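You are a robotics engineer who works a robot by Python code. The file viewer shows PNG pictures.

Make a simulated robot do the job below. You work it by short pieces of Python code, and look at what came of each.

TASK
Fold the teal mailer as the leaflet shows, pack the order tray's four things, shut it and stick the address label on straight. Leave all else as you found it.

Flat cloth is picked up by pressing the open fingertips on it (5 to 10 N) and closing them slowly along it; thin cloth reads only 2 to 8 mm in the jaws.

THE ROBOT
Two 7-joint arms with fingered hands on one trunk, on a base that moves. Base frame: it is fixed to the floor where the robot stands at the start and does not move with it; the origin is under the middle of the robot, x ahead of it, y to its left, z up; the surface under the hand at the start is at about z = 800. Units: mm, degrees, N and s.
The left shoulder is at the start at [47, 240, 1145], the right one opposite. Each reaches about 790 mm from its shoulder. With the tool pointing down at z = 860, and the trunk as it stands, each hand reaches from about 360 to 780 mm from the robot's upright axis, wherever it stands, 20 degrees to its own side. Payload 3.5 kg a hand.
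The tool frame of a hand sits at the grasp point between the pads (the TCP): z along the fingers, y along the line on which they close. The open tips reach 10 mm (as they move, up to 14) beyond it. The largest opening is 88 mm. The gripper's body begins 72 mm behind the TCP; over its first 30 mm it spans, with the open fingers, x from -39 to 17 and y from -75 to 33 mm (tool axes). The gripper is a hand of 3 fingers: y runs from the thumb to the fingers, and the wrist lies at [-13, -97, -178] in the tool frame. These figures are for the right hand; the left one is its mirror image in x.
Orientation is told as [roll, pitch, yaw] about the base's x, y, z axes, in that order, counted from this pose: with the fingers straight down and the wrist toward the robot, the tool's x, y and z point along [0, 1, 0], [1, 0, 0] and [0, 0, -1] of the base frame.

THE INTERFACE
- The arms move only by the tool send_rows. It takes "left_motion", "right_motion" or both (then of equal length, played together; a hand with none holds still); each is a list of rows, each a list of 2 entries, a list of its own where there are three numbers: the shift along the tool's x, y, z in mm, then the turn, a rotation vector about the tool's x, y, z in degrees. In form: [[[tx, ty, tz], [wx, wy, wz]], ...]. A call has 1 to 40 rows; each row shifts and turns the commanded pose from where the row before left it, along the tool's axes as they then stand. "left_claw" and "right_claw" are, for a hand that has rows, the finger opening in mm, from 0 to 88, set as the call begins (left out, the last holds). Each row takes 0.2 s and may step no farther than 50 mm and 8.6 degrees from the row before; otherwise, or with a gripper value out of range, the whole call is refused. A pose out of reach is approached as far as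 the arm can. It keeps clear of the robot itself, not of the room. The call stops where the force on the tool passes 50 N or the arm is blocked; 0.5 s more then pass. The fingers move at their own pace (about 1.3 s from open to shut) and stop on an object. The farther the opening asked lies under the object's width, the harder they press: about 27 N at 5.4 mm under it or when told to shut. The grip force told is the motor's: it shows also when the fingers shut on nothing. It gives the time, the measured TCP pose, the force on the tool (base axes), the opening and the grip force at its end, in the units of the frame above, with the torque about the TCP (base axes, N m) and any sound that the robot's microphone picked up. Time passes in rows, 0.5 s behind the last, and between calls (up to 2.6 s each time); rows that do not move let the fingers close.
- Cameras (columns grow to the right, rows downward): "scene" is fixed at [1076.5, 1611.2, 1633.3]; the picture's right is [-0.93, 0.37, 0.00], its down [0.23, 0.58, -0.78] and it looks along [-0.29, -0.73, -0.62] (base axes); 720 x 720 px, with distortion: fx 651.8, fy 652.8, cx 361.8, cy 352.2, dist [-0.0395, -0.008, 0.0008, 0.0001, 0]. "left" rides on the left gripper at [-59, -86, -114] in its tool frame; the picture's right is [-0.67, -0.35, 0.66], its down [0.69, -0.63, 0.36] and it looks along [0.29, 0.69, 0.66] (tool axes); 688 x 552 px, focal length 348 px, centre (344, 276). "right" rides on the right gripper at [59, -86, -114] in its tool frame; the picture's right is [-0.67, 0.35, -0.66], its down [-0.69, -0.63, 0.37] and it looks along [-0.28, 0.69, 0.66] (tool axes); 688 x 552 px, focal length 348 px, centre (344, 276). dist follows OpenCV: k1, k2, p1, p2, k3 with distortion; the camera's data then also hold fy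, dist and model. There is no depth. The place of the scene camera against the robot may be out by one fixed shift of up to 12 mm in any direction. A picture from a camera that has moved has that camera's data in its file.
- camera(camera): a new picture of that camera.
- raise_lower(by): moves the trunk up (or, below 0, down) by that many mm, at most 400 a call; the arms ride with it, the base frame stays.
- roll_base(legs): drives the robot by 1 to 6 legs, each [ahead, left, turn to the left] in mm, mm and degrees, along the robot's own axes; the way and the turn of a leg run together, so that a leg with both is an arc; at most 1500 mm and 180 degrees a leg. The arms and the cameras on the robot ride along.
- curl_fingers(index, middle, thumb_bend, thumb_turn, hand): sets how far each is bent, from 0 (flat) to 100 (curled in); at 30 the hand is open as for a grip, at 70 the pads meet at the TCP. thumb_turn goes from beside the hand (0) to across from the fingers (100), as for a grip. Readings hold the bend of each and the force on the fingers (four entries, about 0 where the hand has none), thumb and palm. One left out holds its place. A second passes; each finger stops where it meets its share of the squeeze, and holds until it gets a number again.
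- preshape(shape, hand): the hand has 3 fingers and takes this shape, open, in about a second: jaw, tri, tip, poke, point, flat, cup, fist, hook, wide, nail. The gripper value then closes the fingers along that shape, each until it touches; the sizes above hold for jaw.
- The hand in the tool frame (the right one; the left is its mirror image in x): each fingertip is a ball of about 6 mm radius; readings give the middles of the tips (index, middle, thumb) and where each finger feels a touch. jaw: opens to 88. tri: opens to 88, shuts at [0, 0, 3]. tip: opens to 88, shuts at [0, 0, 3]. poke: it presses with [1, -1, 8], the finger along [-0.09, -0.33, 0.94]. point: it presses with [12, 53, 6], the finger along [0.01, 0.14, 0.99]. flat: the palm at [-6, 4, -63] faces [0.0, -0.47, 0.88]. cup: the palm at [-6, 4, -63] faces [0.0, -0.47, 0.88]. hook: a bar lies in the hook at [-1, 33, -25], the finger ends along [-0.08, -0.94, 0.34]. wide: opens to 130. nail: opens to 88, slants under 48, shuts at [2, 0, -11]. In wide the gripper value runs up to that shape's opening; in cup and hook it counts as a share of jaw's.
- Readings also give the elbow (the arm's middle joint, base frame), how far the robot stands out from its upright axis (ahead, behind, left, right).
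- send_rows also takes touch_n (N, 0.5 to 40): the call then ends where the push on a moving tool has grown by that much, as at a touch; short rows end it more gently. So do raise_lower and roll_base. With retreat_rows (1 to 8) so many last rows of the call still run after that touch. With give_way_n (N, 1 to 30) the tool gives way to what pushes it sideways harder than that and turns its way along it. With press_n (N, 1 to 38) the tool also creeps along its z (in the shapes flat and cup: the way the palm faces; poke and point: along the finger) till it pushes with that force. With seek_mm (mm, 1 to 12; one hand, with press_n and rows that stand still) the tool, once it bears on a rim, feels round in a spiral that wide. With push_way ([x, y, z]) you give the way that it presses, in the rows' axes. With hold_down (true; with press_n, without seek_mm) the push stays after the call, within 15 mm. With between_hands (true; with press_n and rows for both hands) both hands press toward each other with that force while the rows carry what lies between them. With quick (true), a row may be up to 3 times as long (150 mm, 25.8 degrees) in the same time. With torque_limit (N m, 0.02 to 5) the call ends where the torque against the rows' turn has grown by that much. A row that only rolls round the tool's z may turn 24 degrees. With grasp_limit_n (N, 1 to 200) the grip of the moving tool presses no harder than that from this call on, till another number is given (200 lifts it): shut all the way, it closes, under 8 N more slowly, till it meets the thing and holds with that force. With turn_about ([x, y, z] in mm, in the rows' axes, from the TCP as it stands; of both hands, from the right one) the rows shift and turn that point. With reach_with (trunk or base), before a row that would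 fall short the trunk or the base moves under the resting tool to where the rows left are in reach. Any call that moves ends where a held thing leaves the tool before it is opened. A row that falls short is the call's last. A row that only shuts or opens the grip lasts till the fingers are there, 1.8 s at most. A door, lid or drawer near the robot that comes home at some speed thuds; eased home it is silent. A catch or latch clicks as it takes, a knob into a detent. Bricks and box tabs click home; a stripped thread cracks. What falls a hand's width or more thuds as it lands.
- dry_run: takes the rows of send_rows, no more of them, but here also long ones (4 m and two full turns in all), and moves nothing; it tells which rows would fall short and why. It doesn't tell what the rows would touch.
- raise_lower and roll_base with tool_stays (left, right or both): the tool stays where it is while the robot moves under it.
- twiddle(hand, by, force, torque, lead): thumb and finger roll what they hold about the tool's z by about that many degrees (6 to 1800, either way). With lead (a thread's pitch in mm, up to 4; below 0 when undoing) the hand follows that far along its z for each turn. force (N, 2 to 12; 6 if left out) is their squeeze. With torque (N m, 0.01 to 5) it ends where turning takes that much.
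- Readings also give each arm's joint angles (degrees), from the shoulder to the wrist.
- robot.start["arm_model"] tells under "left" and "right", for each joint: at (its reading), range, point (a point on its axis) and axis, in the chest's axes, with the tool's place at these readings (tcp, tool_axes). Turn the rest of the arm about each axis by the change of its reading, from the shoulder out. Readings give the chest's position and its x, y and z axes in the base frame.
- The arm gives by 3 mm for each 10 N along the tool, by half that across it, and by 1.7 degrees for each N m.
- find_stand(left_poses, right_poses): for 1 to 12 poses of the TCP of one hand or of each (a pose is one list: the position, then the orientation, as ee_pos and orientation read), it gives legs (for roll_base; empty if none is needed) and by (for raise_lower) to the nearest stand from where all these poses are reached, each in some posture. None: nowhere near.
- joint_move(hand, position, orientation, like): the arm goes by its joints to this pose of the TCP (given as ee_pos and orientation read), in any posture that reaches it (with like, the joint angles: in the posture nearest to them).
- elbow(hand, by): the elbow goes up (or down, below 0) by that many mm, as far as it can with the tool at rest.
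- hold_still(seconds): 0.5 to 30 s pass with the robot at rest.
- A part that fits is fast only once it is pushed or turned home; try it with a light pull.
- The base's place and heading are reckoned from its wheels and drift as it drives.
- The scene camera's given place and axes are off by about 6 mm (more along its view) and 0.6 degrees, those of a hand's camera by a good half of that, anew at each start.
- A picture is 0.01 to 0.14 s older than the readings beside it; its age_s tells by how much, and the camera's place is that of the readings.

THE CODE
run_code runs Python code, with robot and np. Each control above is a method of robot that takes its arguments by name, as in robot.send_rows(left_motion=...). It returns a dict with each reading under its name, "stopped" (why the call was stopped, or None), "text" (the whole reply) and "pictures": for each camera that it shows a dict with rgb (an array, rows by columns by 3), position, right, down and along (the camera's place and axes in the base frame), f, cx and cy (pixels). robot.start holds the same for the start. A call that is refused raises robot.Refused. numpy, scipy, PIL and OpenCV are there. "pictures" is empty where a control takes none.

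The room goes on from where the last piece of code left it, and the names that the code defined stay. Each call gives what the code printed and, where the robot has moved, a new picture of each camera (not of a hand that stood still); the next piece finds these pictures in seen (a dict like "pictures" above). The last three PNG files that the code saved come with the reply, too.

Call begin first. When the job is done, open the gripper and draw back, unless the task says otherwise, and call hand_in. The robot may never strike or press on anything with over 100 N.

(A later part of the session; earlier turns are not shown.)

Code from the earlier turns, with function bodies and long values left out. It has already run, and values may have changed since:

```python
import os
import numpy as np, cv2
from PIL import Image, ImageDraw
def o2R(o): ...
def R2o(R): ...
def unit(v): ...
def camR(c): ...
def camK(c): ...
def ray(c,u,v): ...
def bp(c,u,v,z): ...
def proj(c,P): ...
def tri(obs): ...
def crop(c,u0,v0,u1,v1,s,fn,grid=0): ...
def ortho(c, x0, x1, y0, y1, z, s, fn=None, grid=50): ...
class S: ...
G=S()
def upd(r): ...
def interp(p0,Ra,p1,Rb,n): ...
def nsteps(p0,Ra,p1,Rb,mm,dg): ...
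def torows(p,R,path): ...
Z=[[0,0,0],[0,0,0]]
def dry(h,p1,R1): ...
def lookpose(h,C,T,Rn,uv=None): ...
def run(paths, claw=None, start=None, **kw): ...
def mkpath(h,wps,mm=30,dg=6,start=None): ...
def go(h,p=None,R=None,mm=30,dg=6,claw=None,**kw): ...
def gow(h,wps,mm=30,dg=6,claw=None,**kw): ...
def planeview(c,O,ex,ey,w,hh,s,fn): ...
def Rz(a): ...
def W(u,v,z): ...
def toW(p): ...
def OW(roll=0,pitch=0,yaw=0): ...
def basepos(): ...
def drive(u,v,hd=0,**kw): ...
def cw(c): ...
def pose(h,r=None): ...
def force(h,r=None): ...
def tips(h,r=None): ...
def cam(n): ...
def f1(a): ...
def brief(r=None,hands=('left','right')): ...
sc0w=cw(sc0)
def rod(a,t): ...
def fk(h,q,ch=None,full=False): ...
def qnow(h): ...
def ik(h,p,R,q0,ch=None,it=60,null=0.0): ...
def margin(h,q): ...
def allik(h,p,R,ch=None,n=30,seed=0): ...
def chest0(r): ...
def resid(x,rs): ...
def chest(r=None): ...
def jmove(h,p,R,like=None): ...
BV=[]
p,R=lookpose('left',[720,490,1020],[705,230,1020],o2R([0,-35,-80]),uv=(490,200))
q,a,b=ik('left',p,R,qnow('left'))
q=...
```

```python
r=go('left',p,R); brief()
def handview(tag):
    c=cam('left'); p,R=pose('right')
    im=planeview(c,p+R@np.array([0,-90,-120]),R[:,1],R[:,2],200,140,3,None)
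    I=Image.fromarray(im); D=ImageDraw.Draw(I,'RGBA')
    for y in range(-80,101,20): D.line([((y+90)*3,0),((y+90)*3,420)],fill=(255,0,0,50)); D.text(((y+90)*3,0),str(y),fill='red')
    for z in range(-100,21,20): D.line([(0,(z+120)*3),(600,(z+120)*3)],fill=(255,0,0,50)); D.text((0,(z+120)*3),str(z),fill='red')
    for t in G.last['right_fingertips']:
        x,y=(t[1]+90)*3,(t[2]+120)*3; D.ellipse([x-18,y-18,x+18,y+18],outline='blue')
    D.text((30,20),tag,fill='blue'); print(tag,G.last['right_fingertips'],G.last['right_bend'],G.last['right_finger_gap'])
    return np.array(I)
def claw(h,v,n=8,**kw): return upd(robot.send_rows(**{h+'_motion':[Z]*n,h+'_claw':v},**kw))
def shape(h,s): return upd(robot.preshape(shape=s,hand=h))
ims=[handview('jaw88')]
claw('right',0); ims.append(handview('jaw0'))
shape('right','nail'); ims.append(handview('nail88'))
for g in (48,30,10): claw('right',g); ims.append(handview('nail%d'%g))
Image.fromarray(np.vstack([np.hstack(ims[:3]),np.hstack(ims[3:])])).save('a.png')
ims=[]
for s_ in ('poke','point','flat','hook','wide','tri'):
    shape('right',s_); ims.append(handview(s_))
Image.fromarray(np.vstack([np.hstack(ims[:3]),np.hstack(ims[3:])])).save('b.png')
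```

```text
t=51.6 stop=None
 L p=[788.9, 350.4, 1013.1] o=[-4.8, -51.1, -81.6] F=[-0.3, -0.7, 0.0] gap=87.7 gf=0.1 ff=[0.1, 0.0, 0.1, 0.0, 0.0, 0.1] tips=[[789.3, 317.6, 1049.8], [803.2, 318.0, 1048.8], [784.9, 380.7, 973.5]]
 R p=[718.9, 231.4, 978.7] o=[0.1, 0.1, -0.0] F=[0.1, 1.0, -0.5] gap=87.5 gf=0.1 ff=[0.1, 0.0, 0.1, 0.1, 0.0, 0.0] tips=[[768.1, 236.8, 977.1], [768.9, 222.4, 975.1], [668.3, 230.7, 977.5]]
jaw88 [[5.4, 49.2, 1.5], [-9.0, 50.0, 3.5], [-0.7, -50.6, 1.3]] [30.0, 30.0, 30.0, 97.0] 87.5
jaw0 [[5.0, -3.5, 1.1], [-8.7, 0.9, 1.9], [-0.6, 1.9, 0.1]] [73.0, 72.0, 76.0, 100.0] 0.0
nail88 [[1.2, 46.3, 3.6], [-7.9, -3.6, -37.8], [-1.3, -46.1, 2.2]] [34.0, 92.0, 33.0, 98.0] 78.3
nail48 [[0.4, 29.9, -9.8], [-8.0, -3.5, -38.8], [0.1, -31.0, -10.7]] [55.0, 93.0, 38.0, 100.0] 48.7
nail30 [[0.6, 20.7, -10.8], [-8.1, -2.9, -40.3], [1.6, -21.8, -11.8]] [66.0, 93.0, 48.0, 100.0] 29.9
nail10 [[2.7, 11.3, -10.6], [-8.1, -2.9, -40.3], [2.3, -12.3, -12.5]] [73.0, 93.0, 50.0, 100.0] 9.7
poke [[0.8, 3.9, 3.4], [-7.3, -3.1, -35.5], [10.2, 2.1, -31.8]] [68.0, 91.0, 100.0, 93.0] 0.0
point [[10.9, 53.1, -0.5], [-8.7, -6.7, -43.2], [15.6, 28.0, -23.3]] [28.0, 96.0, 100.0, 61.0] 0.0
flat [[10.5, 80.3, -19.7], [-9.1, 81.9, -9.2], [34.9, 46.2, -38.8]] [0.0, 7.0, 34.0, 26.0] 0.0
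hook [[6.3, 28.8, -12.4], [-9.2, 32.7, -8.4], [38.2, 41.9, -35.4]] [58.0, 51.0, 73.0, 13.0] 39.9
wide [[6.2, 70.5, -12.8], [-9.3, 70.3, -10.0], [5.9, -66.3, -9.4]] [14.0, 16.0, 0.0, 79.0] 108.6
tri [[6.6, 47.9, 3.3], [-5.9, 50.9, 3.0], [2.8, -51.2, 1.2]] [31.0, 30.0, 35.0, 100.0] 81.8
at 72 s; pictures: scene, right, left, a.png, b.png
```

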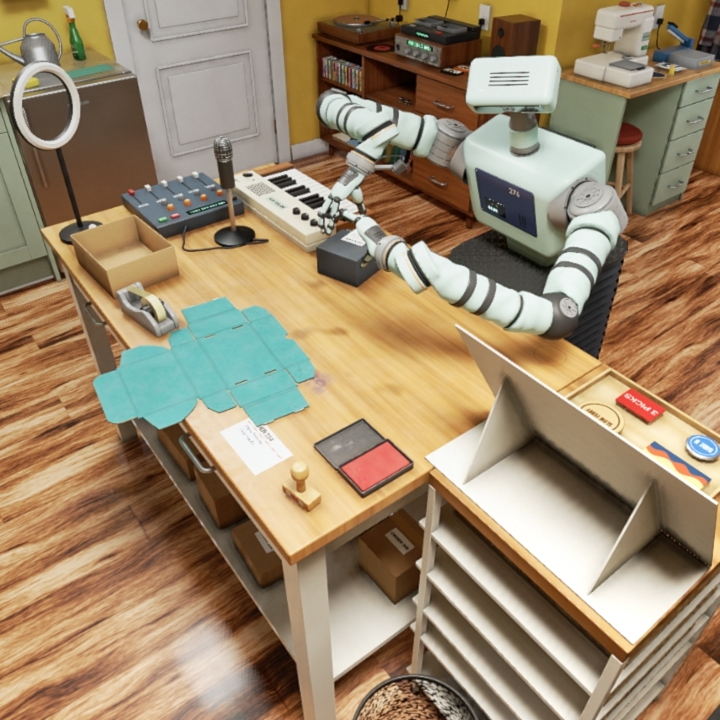

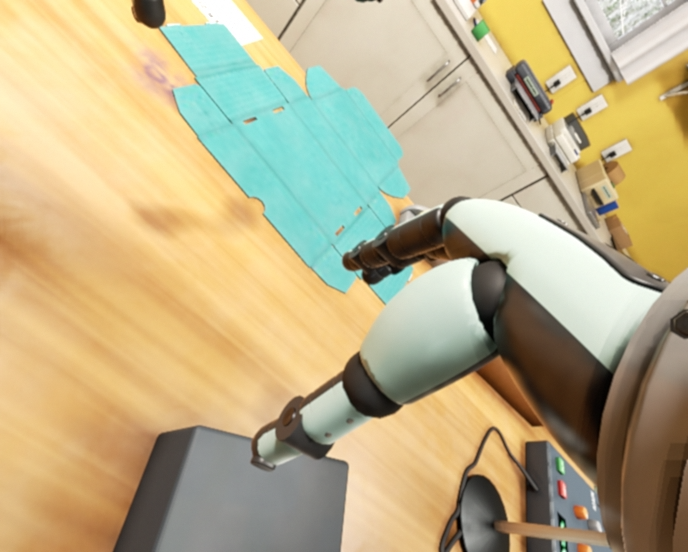

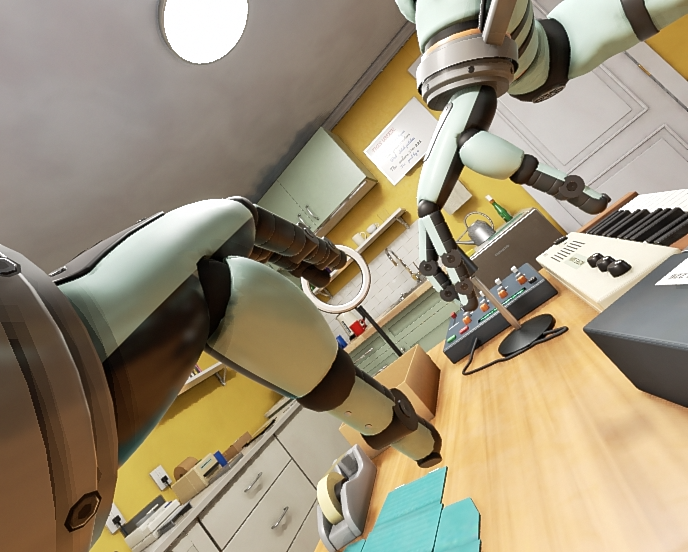

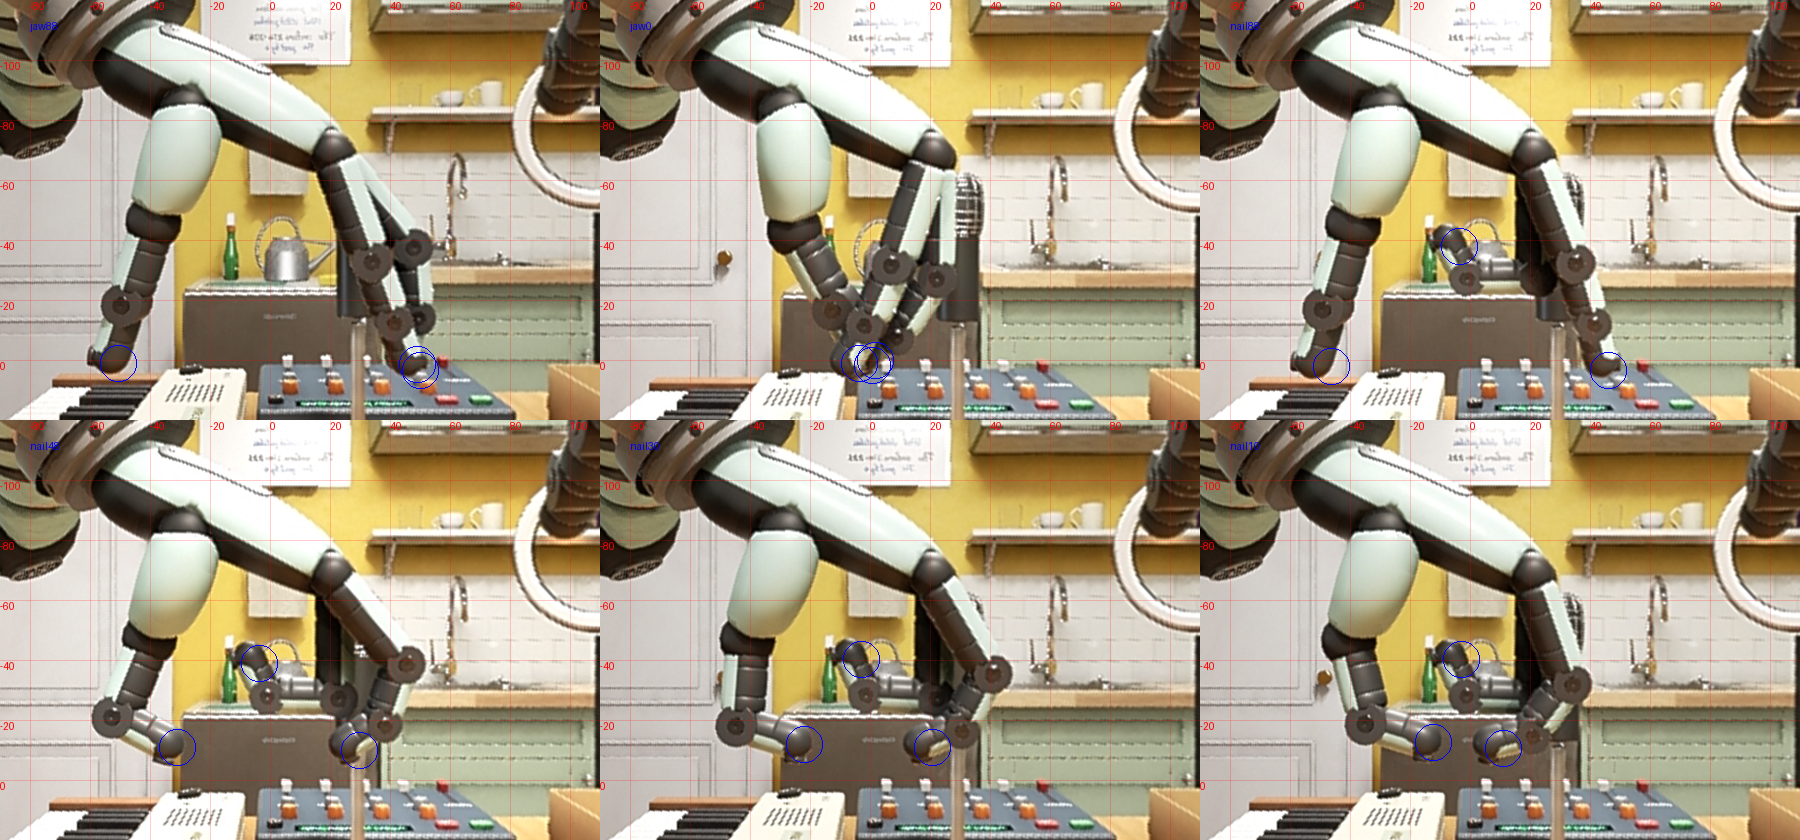

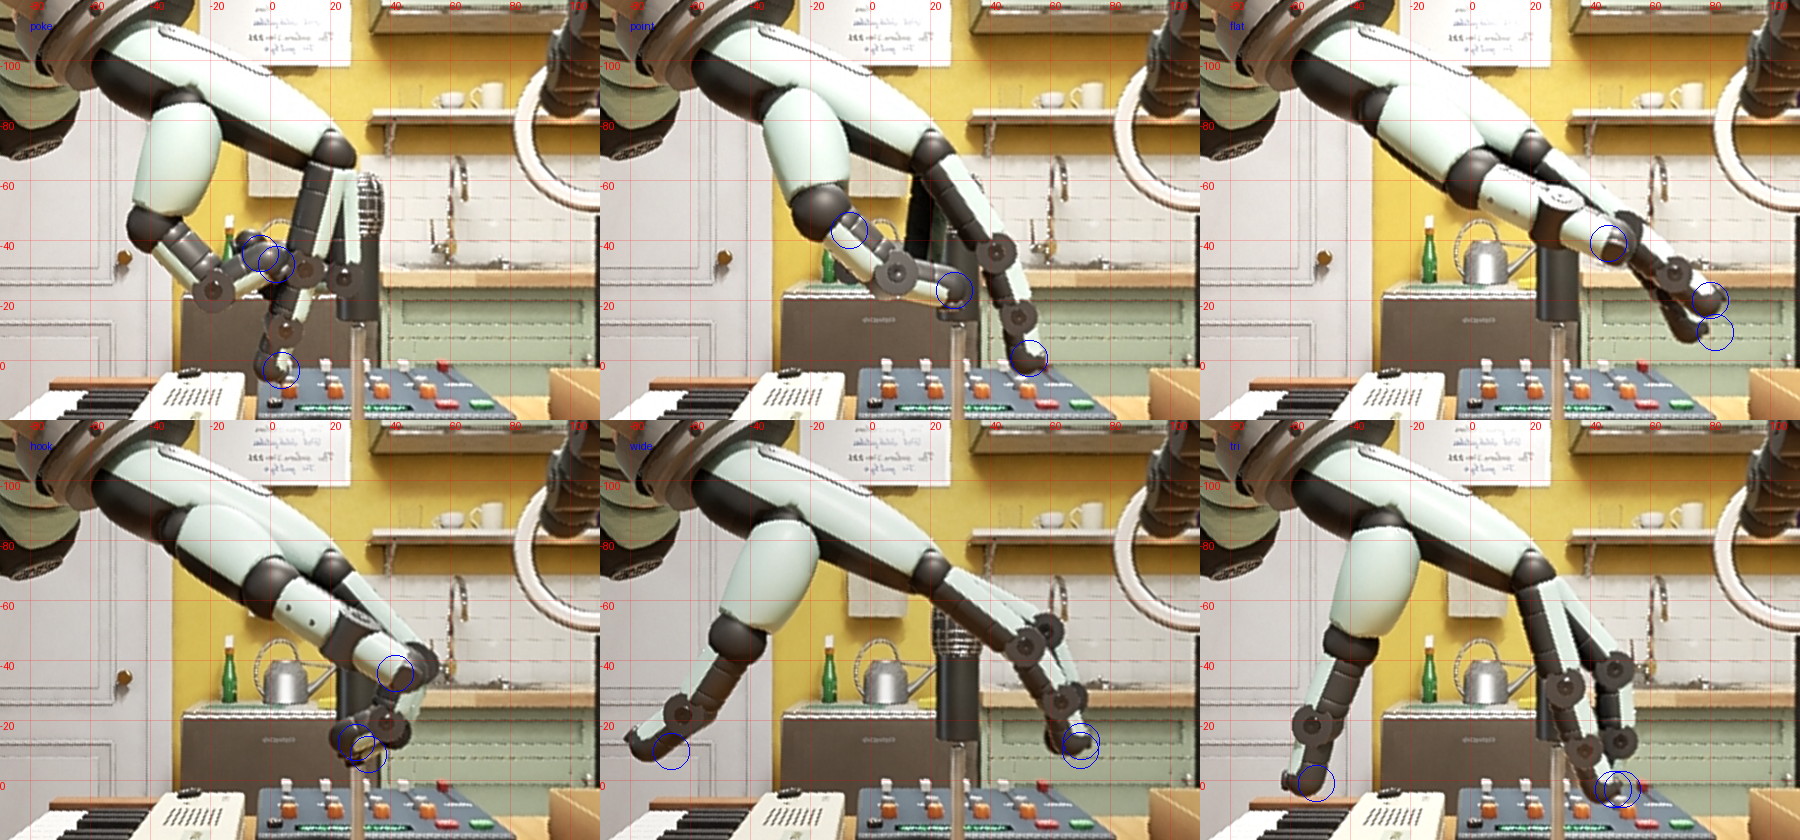

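```python
r=gow('left',[([780,470,1000],o2R([0,-20,-40])),([780,470,950],o2R([0,0,0]))]); print(qnow('left'),toW(r['left_elbow']))
shape('left','point'); shape('right','point')
def tipoff(h,i=0): return np.array(G.last[h+'_fingertips'][i],float)
def tp(h,P,R,i=0,off=None):
    return (np.array(P,float)-R@(tipoff(h,i) if off is None else np.array(off)),R)
def touch(h,d,n=2.0,step=2.0,**kw):
    p,R=pose(h); return go(h,p+np.array(d,float),R,mm=step,touch_n=n,**kw)
for h,P in (('left',[850,430,825]),('right',[850,230,825])):
    R=o2R([0,-10,0])
    gow(h,[tp(h,np.array(P)+[0,0,100],R),tp(h,P,R)])
    r=touch(h,[0,0,-26],n=2,step=1.5); brief(hands=[h])
    r=upd(robot.hold_still(seconds=0.6)); brief(hands=[h]); print(qnow(h),toW(r[h+'_elbow']))
print(r['text'])
```

```text
[111.6  65.3 -71.2 105.  100.3 -95.8  95.9] [ 539.49763262  731.84230159 1096.9       ]
t=88.8 stop=stopped in row 18 (left hand): the force on the tool changed by as much as was asked; the commanded pose now lies on the row's line, as far along as the tool got
 L p=[795.7, 442.4, 795.5] o=[-0.2, -9.7, 0.1] F=[0.3, -1.0, 2.4] gap=0.1 gf=0.1 ff=[1.4, 0.0, 0.1, 0.0, 0.1, 0.0] tips=[[847.7, 432.0, 804.6], [781.2, 450.3, 842.1], [817.7, 427.5, 822.0]]
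 left_touch: [[-10.8, 52.8, 4.0], None, None]
 stopped in row 18 (left hand): the force on the tool changed by as much as was asked; the commanded pose now lies on the row's line, as far along as the tool got
t=89.5 stop=None
 L p=[797.1, 441.9, 795.0] o=[-0.2, -9.7, 0.1] F=[0.1, 0.4, 1.2] gap=80.5 gf=0.1 ff=[2.0, 0.0, 0.1, 0.1, 0.0, 0.0] tips=[[848.0, 430.0, 803.1], [782.6, 449.8, 841.6], [819.1, 427.0, 821.5]]
 left_mean force: [0.57, -0.17, 1.86]
 left_touch: [[-11.8, 52.2, 3.4], None, None]
 right_mean force: [0.49, -0.2, 0.04]
[ 94.2  56.1 -78.2 108.4  62.6 -84.9 110.3] [ 558.7215109   715.09588396 1006.3       ]
t=96.1 stop=stopped in row 17 (right hand): the force on the tool changed by as much as was asked; the commanded pose now lies on the row's line, as far along as the tool got
 R p=[804.7, 217.1, 796.7] o=[-0.1, -9.9, -0.0] F=[-0.1, -0.1, 0.2] gap=80.6 gf=0.0 ff=[0.0, 0.1, 0.0, 0.0, 0.1, 0.0] tips=[[856.6, 227.5, 806.9], [791.7, 209.8, 843.1], [825.7, 231.9, 822.8]]
 left_touch: [[-11.4, 51.8, 4.4], None, None]
 stopped in row 17 (right hand): the force on the tool changed by as much as was asked; the commanded pose now lies on the row's line, as far along as the tool got
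t=96.7 stop=None
 R p=[804.9, 217.2, 796.6] o=[-0.1, -9.9, -0.0] F=[0.3, -0.9, 0.5] gap=80.6 gf=0.0 ff=[0.0, 0.0, 0.1, 0.0, 0.1, 0.0] tips=[[857.0, 228.7, 805.1], [792.0, 210.0, 843.0], [825.9, 232.0, 822.7]]
 left_mean force: [0.15, -0.44, 1.42]
 left_touch: [[-10.3, 52.6, 4.3], None, None]
 right_mean force: [-0.1, 0.04, 0.22]
[  97.9   56.   -82.5  106.8 -163.7   81.4 -116.4] [ 561.05126468  -51.09264522 1016.9       ]
time: 96.7
left_ee_pos: [650.1, 638.7, 794.8]
left_orientation: [-0.1, -9.6, 15.5]
left_force: [0.0, 0.0, 0.7]
left_mean force: [0.15, -0.44, 1.42]
left_torque: [0.0, -0.11, -0.01]
left_finger_gap: 80.7
left_gripper_force: 0.1
left_shape: point
left_bend: [30.0, 100.0, 99.0, 87.0]
left_finger forces: [1.0, 0.0, 0.1, 0.0, 0.1, 0.1]
left_fingertips: [[-12.4, 51.4, -0.3], [7.8, -6.4, -48.4], [-15.0, 26.2, -22.4]]
left_touch: [[-10.3, 52.6, 4.3], -, -]
left_joint angles: [94.2, 56.1, -78.2, 108.5, 62.7, -84.9, 110.3]
left_elbow: [347.3, 838.4, 1006.3]
right_ee_pos: [717.6, 424.4, 796.6]
right_orientation: [-0.1, -9.9, 15.5]
right_force: [0.5, -0.8, 0.5]
right_mean force: [-0.1, 0.04, 0.22]
right_torque: [0.02, -0.01, -0.01]
right_finger_gap: 80.6
right_gripper_force: 0.0
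right_shape: point
right_bend: [29.0, 100.0, 98.0, 87.0]
right_finger forces: [0.0, 0.0, 0.1, 0.0, 0.1, 0.0]
right_fingertips: [[11.5, 52.8, 0.6], [-7.3, -4.8, -47.9], [14.8, 25.2, -22.1]]
right_joint angles: [97.9, 56.0, -82.5, 106.8, -163.7, 81.4, -116.4]
right_elbow: [554.3, 100.7, 1016.9]
trunk travel left (down, up): [-105.0, 349.0]
robot x, y, heading: [74.0, 363.5, 15.4]
stands out: [696.0, 260.0, 450.0, 447.0]
chest position: [142.2, 383.4, 1013.6]
chest axes: [[0.9136, 0.2505, -0.3204], [-0.2644, 0.9644, 0.0], [0.309, 0.0847, 0.9473]]
at 97 s; pictures: scene, right, left
```

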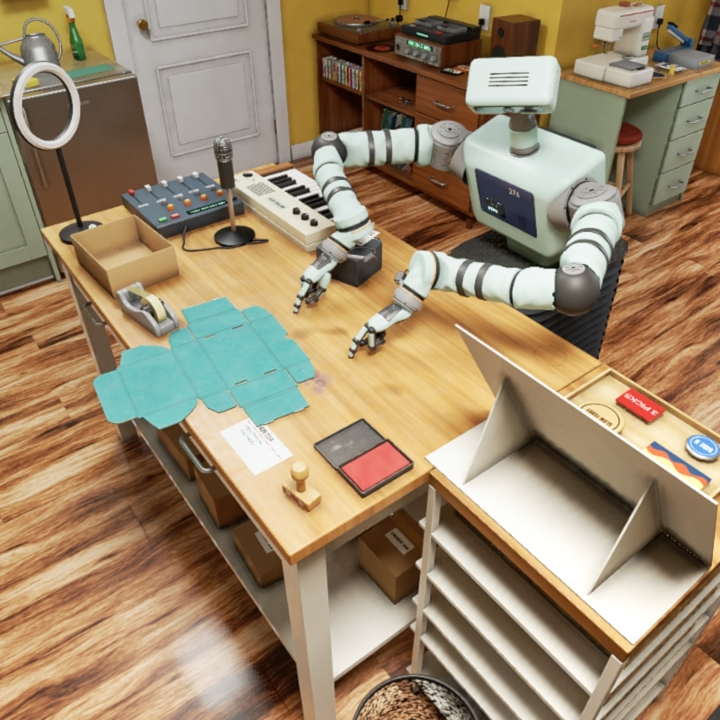

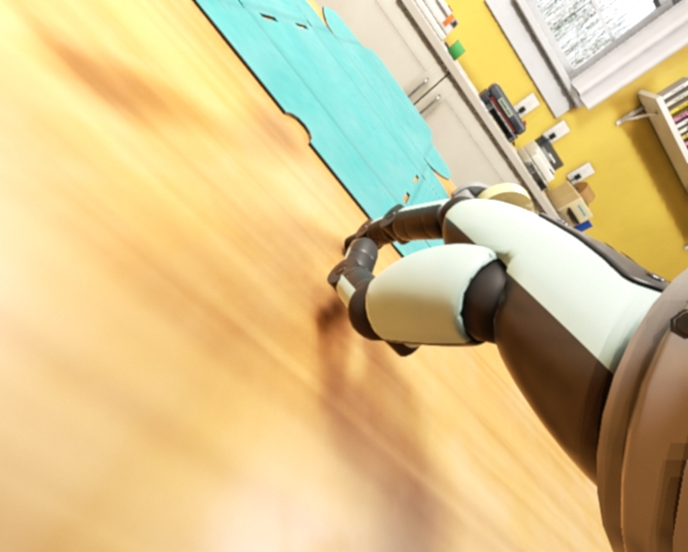

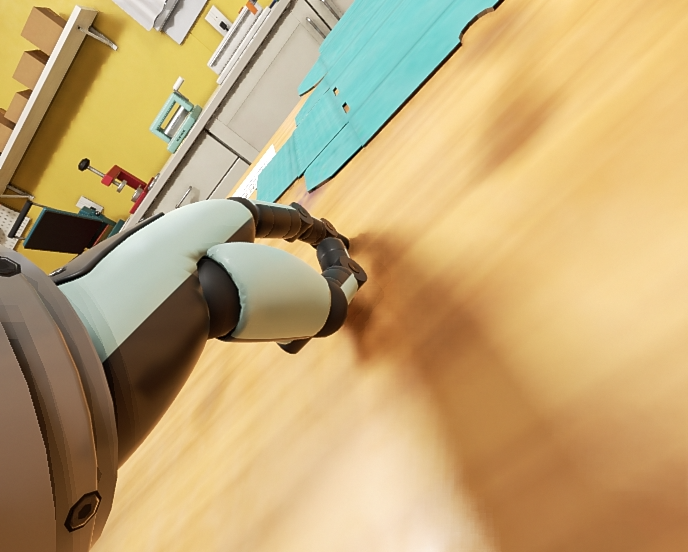

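```python
ZT=799.0
def up(h,dz,mm=20,**kw):
    p,R=pose(h); return go(h,p+[0,0,dz],R,mm=mm,**kw)
up('left',70); up('right',120)
r=go('right',[740,120,1020],o2R([0,0,0])); brief(hands=['right'])
R=o2R([0,-20,-15]); p,_=tp('left',[1000,285,825],R)
q,a,b=ik('left',p,R,qnow('left')); print(np.round(q),a); print(dry('left',p,R))
p2,_=tp('left',[1000,285,803],R);q,a,b=ik('left',p2,R,qnow('left')); print(np.round(q),a)
```

```text
t=102.0 stop=None
 R p=[739.4, 120.1, 1022.0] o=[0.3, 0.1, -0.2] F=[0.2, -0.3, -0.4] gap=80.6 gf=0.0 ff=[0.1, 0.0, 0.1, 0.0, 0.0, 0.0] tips=[[792.2, 131.4, 1021.4], [734.6, 112.5, 1069.9], [764.7, 134.7, 1044.1]]
[100.  24. -75.  52.  53. -47.  70.] 0.005330458455904394
every row is in reach
left fingertips at the last pose, as now bent (base frame): [[888.0, 543.0, 829.0], [816.0, 561.0, 853.0], [856.0, 539.0, 840.0]]
[ 98.  23. -76.  50.  51. -45.  71.] 0.00822345436037195
at 102 s; pictures: scene, right, left
```

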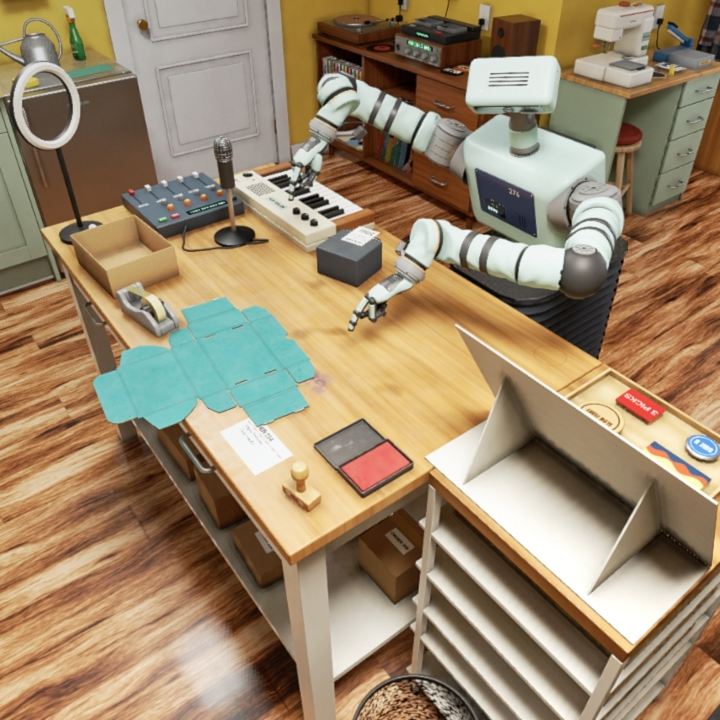

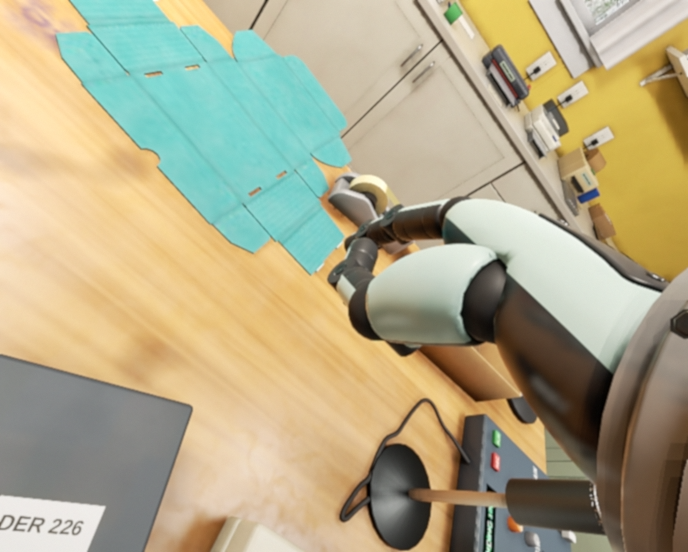

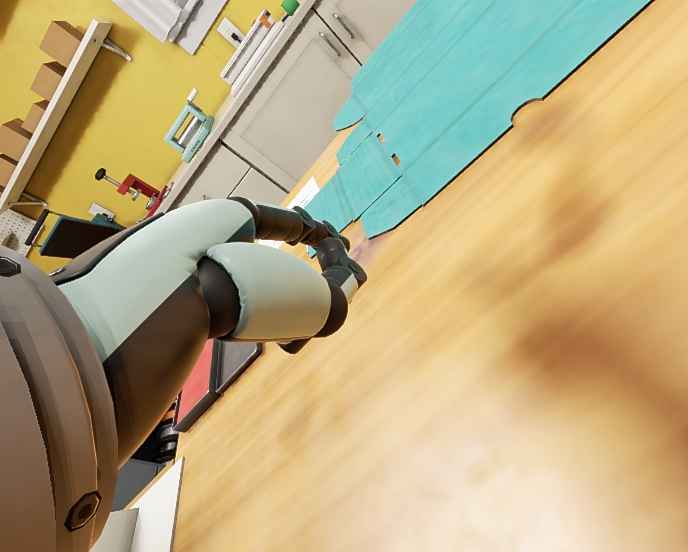

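```python
R=o2R([0,-15,-15])
gow('left',[tp('left',[1003,292,850],R),tp('left',[1003,292,818],R)])
r=touch('left',[0,0,-18],n=2.5,step=1.5); brief(hands=['left'])
def pw(h,d=(0,0,-1)):
    return [float(x) for x in pose(h)[1].T@unit(d)]
p,R=pose('left')
r=run({'left':[(p,R)]*4+mkpath('left',[(p+[-72,36,0],R)],mm=6)},press_n=4,push_way=pw('left')); brief(hands=['left'])
```

```text
t=108.1 stop=stopped in row 12 (left hand): the force on the tool changed by as much as was asked; the commanded pose now lies on the row's line, as far along as the tool got
 L p=[958.8, 316.9, 794.7] o=[0.0, -15.5, -15.0] F=[-0.1, 0.1, 1.6] gap=0.0 gf=0.0 ff=[1.6, 0.0, 0.1, 0.0, 0.0, 0.0] tips=[[1004.7, 291.9, 808.4], [942.3, 329.4, 839.6], [973.5, 297.4, 823.3]]
 left_touch: [[-11.8, 51.5, 4.5], None, None]
 stopped in row 12 (left hand): the force on the tool changed by as much as was asked; the commanded pose now lies on the row's line, as far along as the tool got
t=112.1 stop=None
 L p=[886.0, 353.0, 793.3] o=[-0.3, -15.7, -14.9] F=[0.3, 0.4, 4.6] gap=80.6 gf=0.0 ff=[3.8, 0.0, 0.0, 0.1, 0.0, 0.1] tips=[[931.5, 329.6, 807.3], [869.5, 365.7, 838.1], [900.7, 333.6, 822.0]]
 left_touch: [[-11.4, 51.1, 3.9], None, None]
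at 112 s; pictures: scene, left
```

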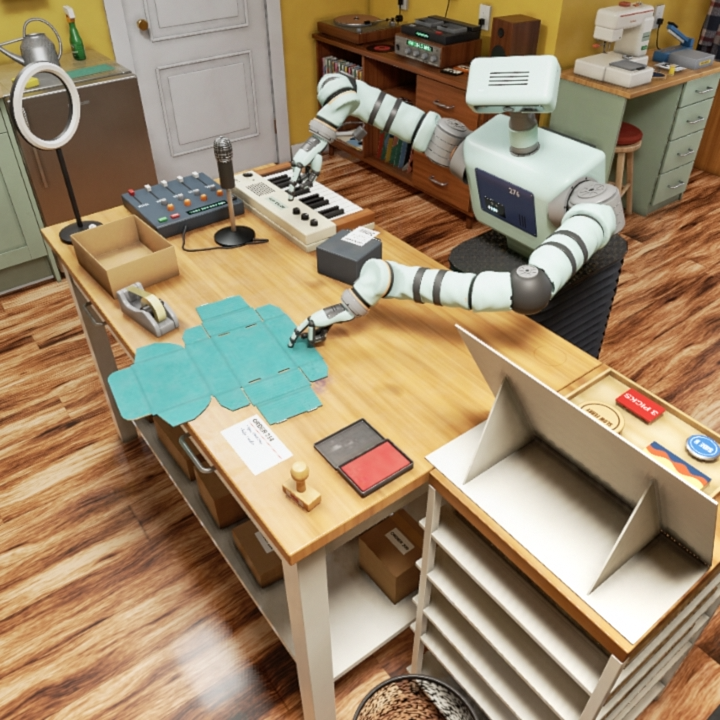

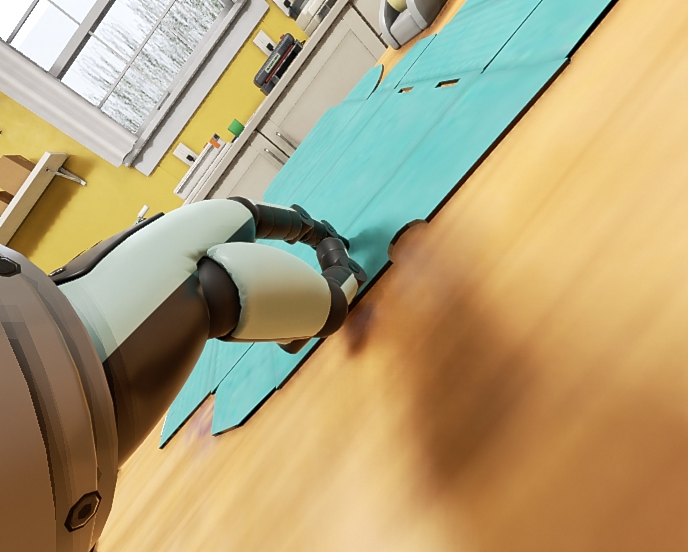

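```python
sc=cam('scene')
a=ortho(sc0w,750,1350,0,700,801,1.2,'a.png'); b=ortho(sc,750,1350,0,700,801,1.2,'b.png')
Image.fromarray(np.hstack([np.array(Image.open('a.png')),np.array(Image.open('b.png'))])).save('a.png'); os.remove('b.png')
```

```text
at 112 s; pictures: a.png
```

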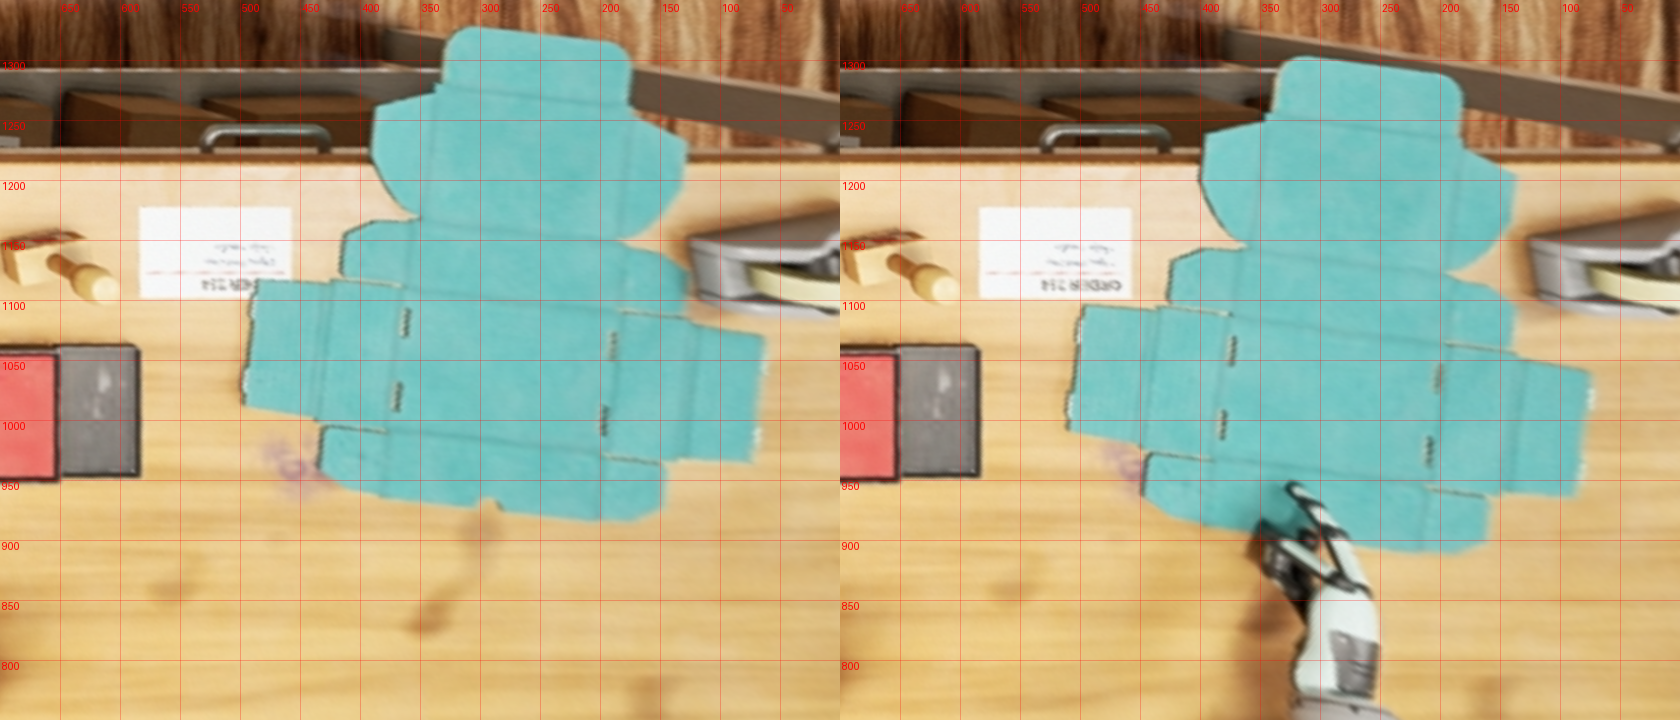

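```python
up('left',35)
shape('left','flat'); print(G.last['left_fingertips'])
R=o2R([0,0,-15])
gow('left',[tp('left',[990,300,845],R,1),tp('left',[990,300,818],R,1)])
r=touch('left',[0,0,-18],n=2.5,step=1.5); brief(hands=['left'])
p,R=pose('left')
r=run({'left':[(p,R)]*6+mkpath('left',[(p+[-36,18,0],R)],mm=3)},press_n=8,push_way=pw('left')); brief(hands=['left'])
sc=cam('scene'); ortho(sc,750,1350,0,700,801,1.2,'a.png')
```

```text
[[-9.1, 78.2, -17.0], [8.7, 81.7, -8.8], [-36.4, 47.3, -38.5]]
t=118.6 stop=None
 L p=[910.5, 312.7, 790.5] o=[0.4, -0.2, -15.0] F=[-0.2, 0.6, 0.9] gap=0.2 gf=0.1 ff=[0.0, 0.6, 0.0, 0.0, 0.1, 0.0] tips=[[983.6, 282.7, 808.9], [998.8, 298.5, 808.0], [946.5, 267.6, 829.5]]
 left_touch: [None, [8.7, 89.0, -11.2], None]
t=122.9 stop=None
 L p=[874.8, 328.4, 787.0] o=[0.5, -1.7, -15.2] F=[3.7, -0.9, 9.6] gap=80.9 gf=0.1 ff=[0.0, 9.9, 0.0, 0.1, 0.0, 0.0] tips=[[948.7, 297.4, 809.2], [962.5, 314.0, 806.8], [909.6, 283.4, 827.2]]
 left_touch: [None, [9.0, 89.4, -12.7], None]
at 123 s; pictures: scene, left, a.png
```

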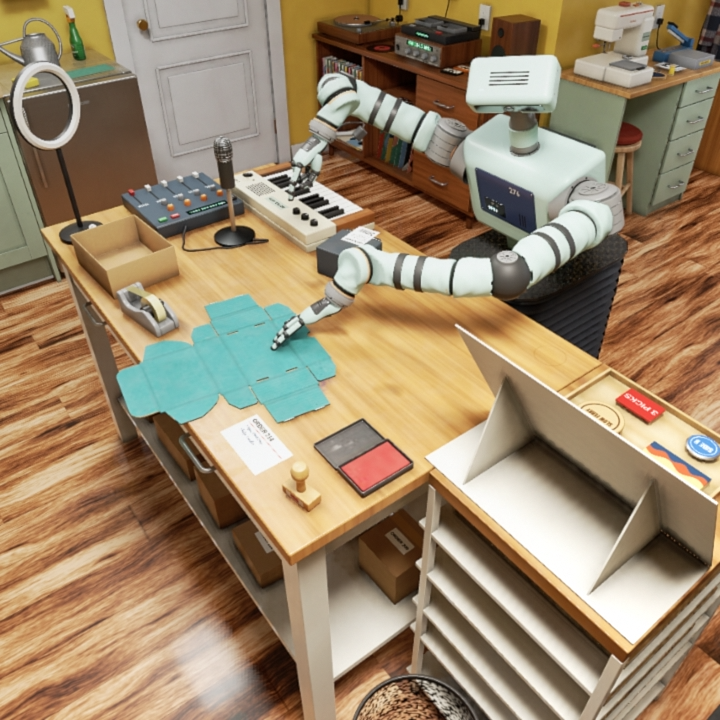

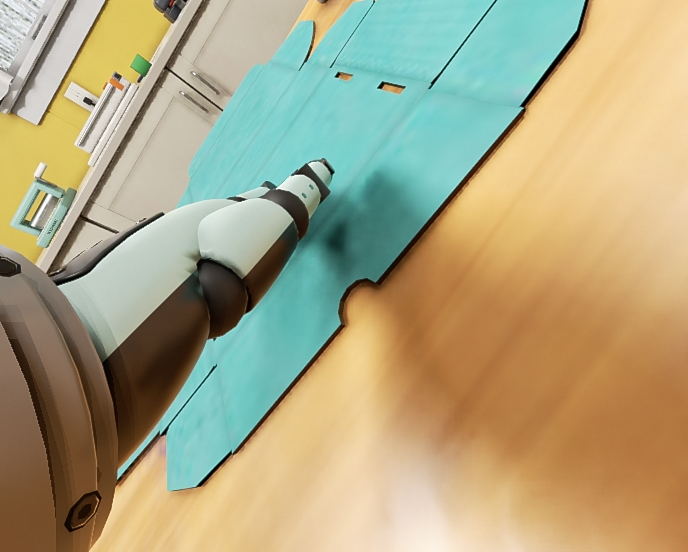

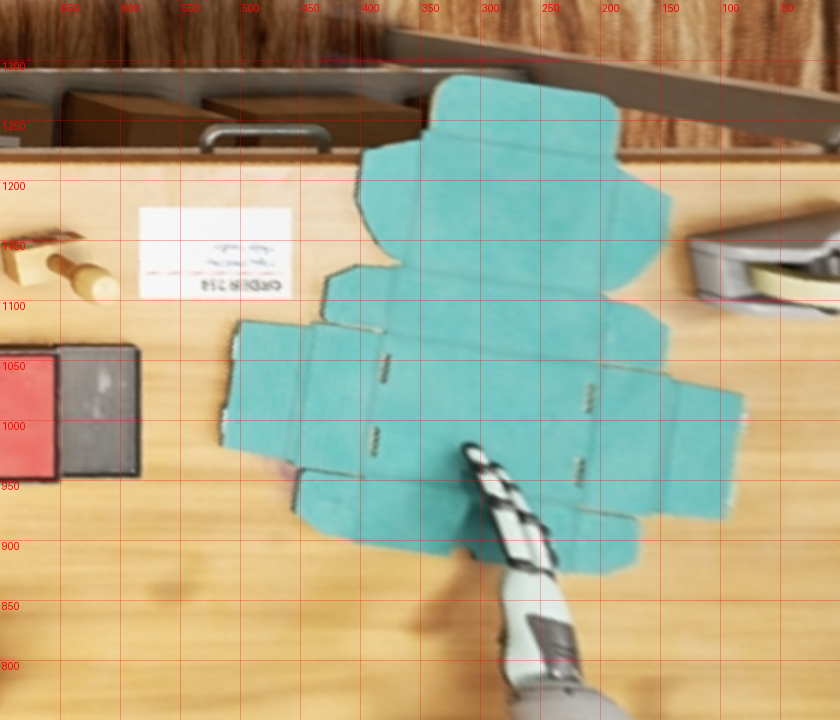

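```python
up('left',30)
R=o2R([0,-5,-10]); off=np.array([8.7,82,-9])
p,_=tp('left',[1060,300,815],R,off=off); print(dry('left',p,R))
gow('left',[tp('left',[1060,300,840],R,off=off),(p,R)])
r=touch('left',[0,0,-18],n=2.5,step=1.5); brief(hands=['left'])
p,R=pose('left')
r=run({'left':[(p,R)]*4+mkpath('left',[(p+[-200,110,0],R)],mm=7)},press_n=8,push_way=pw('left')); brief(hands=['left'])
sc=cam('scene'); ortho(sc,650,1250,0,700,801,1.2,'a.png')
```

```text
left hand would fall short: row 3 (row 3: the arm is stretched; short by 30.0 mm and 2.0 degrees; the last pose is in reach with the trunk moved by -50.0 mm; with reach_with the robot looks for a place from which the rows are in reach)
left fingertips at the last pose, as now bent (base frame): [[938.0, 555.0, 821.0], [940.0, 573.0, 814.0], [908.0, 527.0, 843.0]]
t=128.4 stop=None
 L p=[952.3, 312.9, 801.4] o=[0.1, -3.4, -11.0] F=[-0.8, -0.3, -0.3] gap=0.4 gf=0.1 ff=[0.0, 0.0, 0.0, 0.0, 0.0, 0.1] tips=[[1026.4, 289.5, 823.1], [1039.8, 305.3, 822.7], [989.2, 271.1, 843.1]]
t=129.7 stop=None
 L p=[950.2, 312.4, 789.3] o=[0.1, -3.4, -11.0] F=[0.8, 0.4, -0.4] gap=0.4 gf=0.0 ff=[0.1, 0.0, 0.1, 0.0, 0.0, 0.0] tips=[[1023.0, 288.2, 810.5], [1037.7, 304.9, 810.6], [987.1, 270.7, 831.0]]
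 left hand out of reach, approached as far as the arm can: row 4 (row 4: the arm is stretched; short by 0.0 mm and 0.0 degrees)
at 130 s; pictures: scene, left, a.png
```

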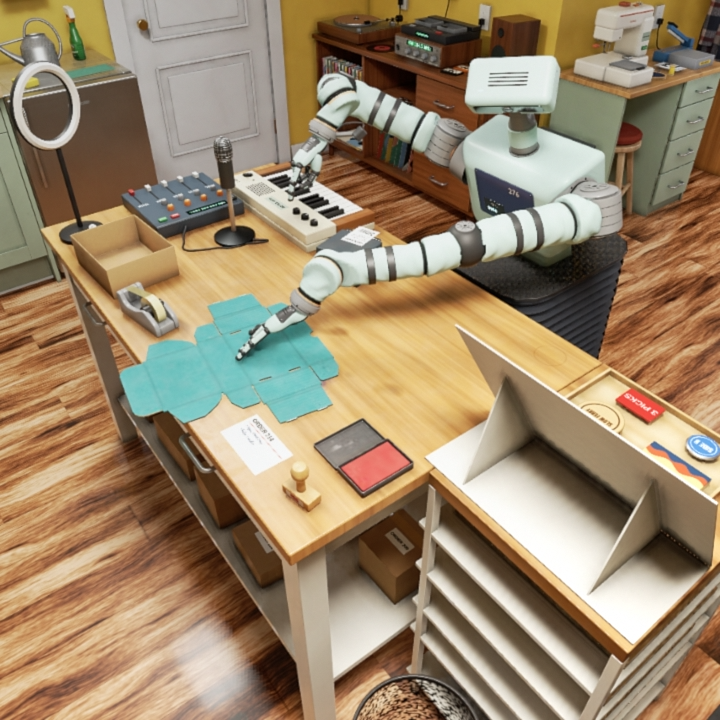

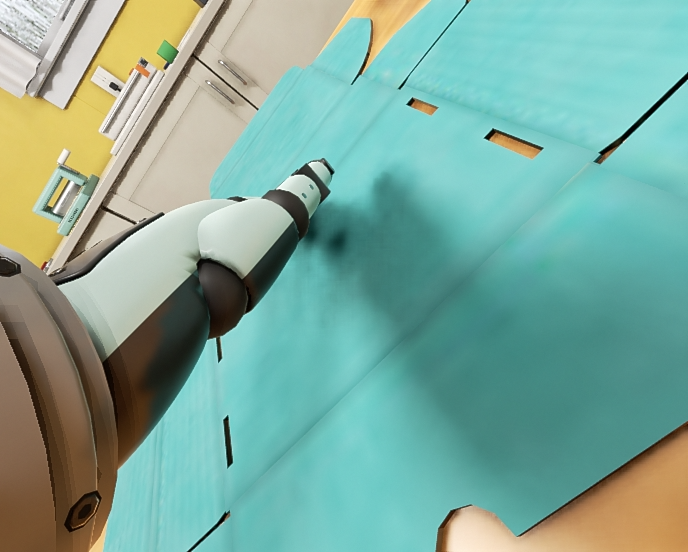

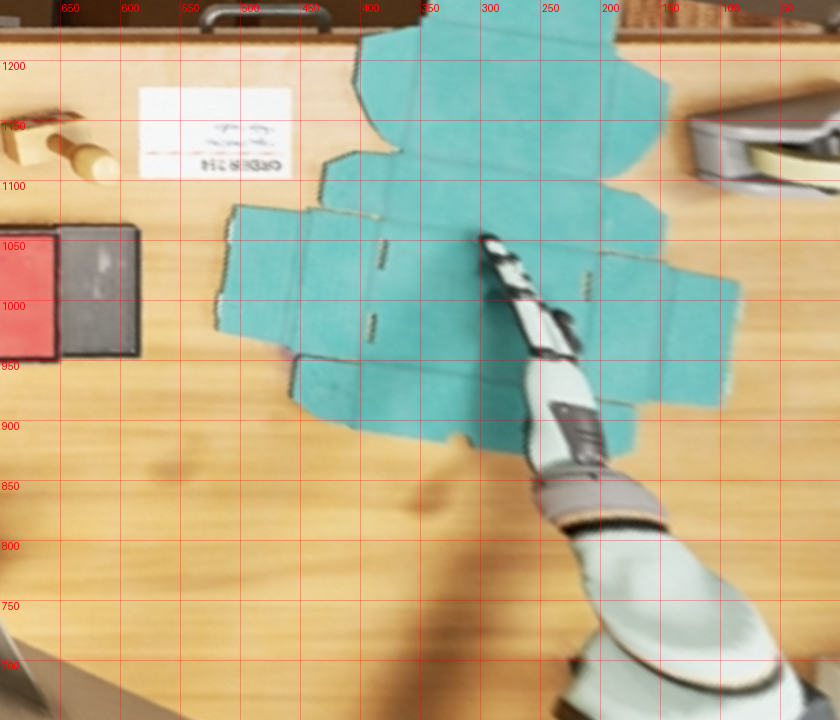

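```python
p,R=pose('left')
r=go('left',p+[-20,8,3],R,mm=8)
r=touch('left',[0,0,-12],n=2.5,step=1.5); brief(hands=['left'])
p,R=pose('left')
r=run({'left':[(p,R)]*4+mkpath('left',[(p+[-190,100,0],R)],mm=7)},press_n=8,push_way=pw('left')); brief(hands=['left'])
sc=cam('scene'); ortho(sc,650,1250,0,700,801,1.2,'a.png')
```

```text
t=132.9 stop=stopped in row 8 (left hand): the force on the tool changed by as much as was asked; the commanded pose now lies on the row's line, as far along as the tool got
 L p=[930.0, 321.0, 784.8] o=[0.1, -3.7, -11.2] F=[0.8, -0.0, 1.1] gap=0.4 gf=0.1 ff=[0.7, 0.7, 0.0, 0.0, 0.0, 0.0] tips=[[1004.7, 295.6, 807.7], [1019.2, 312.6, 808.2], [966.6, 279.2, 826.8]]
 left_touch: [[-9.4, 78.5, -13.2], [9.4, 89.4, -12.1], None]
 stopped in row 8 (left hand): the force on the tool changed by as much as was asked; the commanded pose now lies on the row's line, as far along as the tool got
t=140.4 stop=None
 L p=[743.0, 423.4, 782.7] o=[0.2, -4.9, -11.4] F=[3.0, -3.3, 9.0] gap=0.4 gf=0.1 ff=[0.1, 8.4, 0.0, 0.0, 0.0, 0.0] tips=[[818.1, 397.6, 810.8], [829.9, 414.9, 806.0], [778.5, 381.5, 825.5]]
 left_touch: [None, [8.9, 88.3, -12.9], None]
at 140 s; pictures: scene, left, a.png
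```

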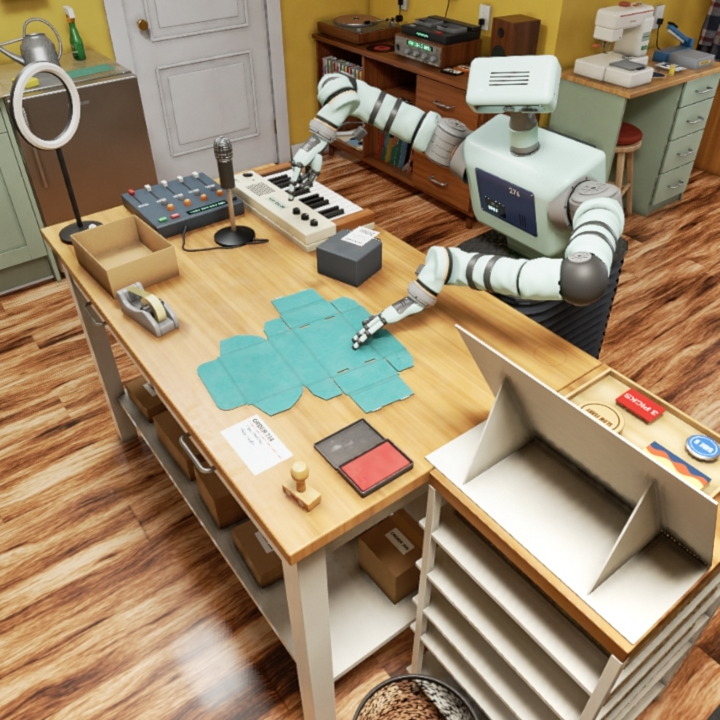

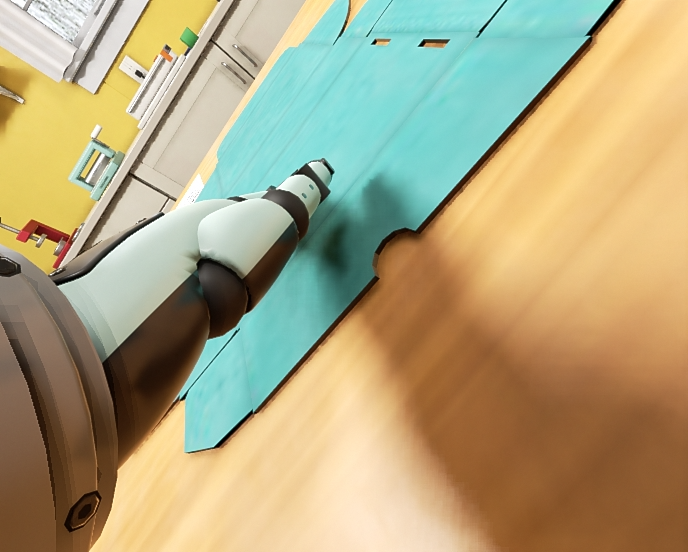

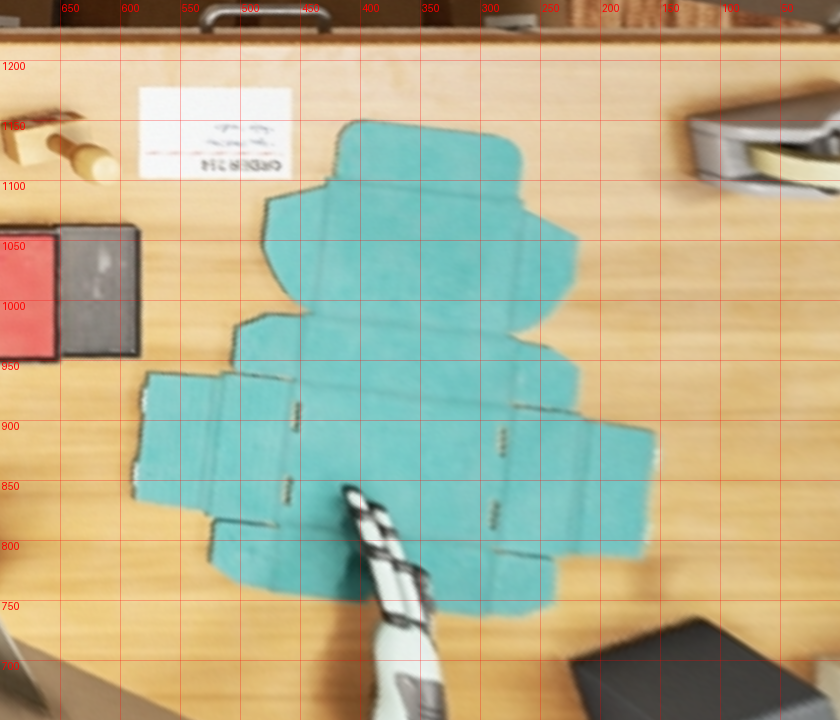

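```python
p,R=pose('left'); go('left',p+[6,-3,0],R); up('left',30,mm=10)
R=o2R([0,-2,-10])
gow('left',[tp('left',[1000,375,840],R,off=off),tp('left',[1000,375,818],R,off=off)])
r=touch('left',[0,0,-18],n=2.5,step=1.5); brief(hands=['left'])
p,R=pose('left')
r=run({'left':[(p,R)]*4+mkpath('left',[(p+[-185,125,0],R)],mm=7)},press_n=8,push_way=pw('left')); brief(hands=['left'])
sc=cam('scene'); ortho(sc,500,1100,100,800,801,1.2,'a.png')
```

```text
t=148.3 stop=None
 L p=[919.3, 380.0, 787.1] o=[-0.0, -1.8, -10.5] F=[0.2, -0.3, 0.0] gap=0.4 gf=0.0 ff=[0.1, 0.7, 0.0, 0.1, 0.1, 0.0] tips=[[996.2, 355.2, 810.9], [1008.5, 372.6, 806.7], [957.7, 338.4, 827.6]]
 left_touch: [None, [8.5, 89.9, -11.5], None]
t=156.0 stop=None
 L p=[734.5, 503.1, 785.1] o=[0.2, -3.2, -10.4] F=[1.4, -1.0, 7.3] gap=80.6 gf=0.1 ff=[0.0, 7.4, 0.0, 0.0, 0.1, 0.0] tips=[[810.9, 478.6, 810.8], [823.1, 497.0, 805.9], [771.9, 461.6, 826.6]]
 left_touch: [None, [10.4, 89.0, -12.8], None]
at 156 s; pictures: scene, left, a.png
```

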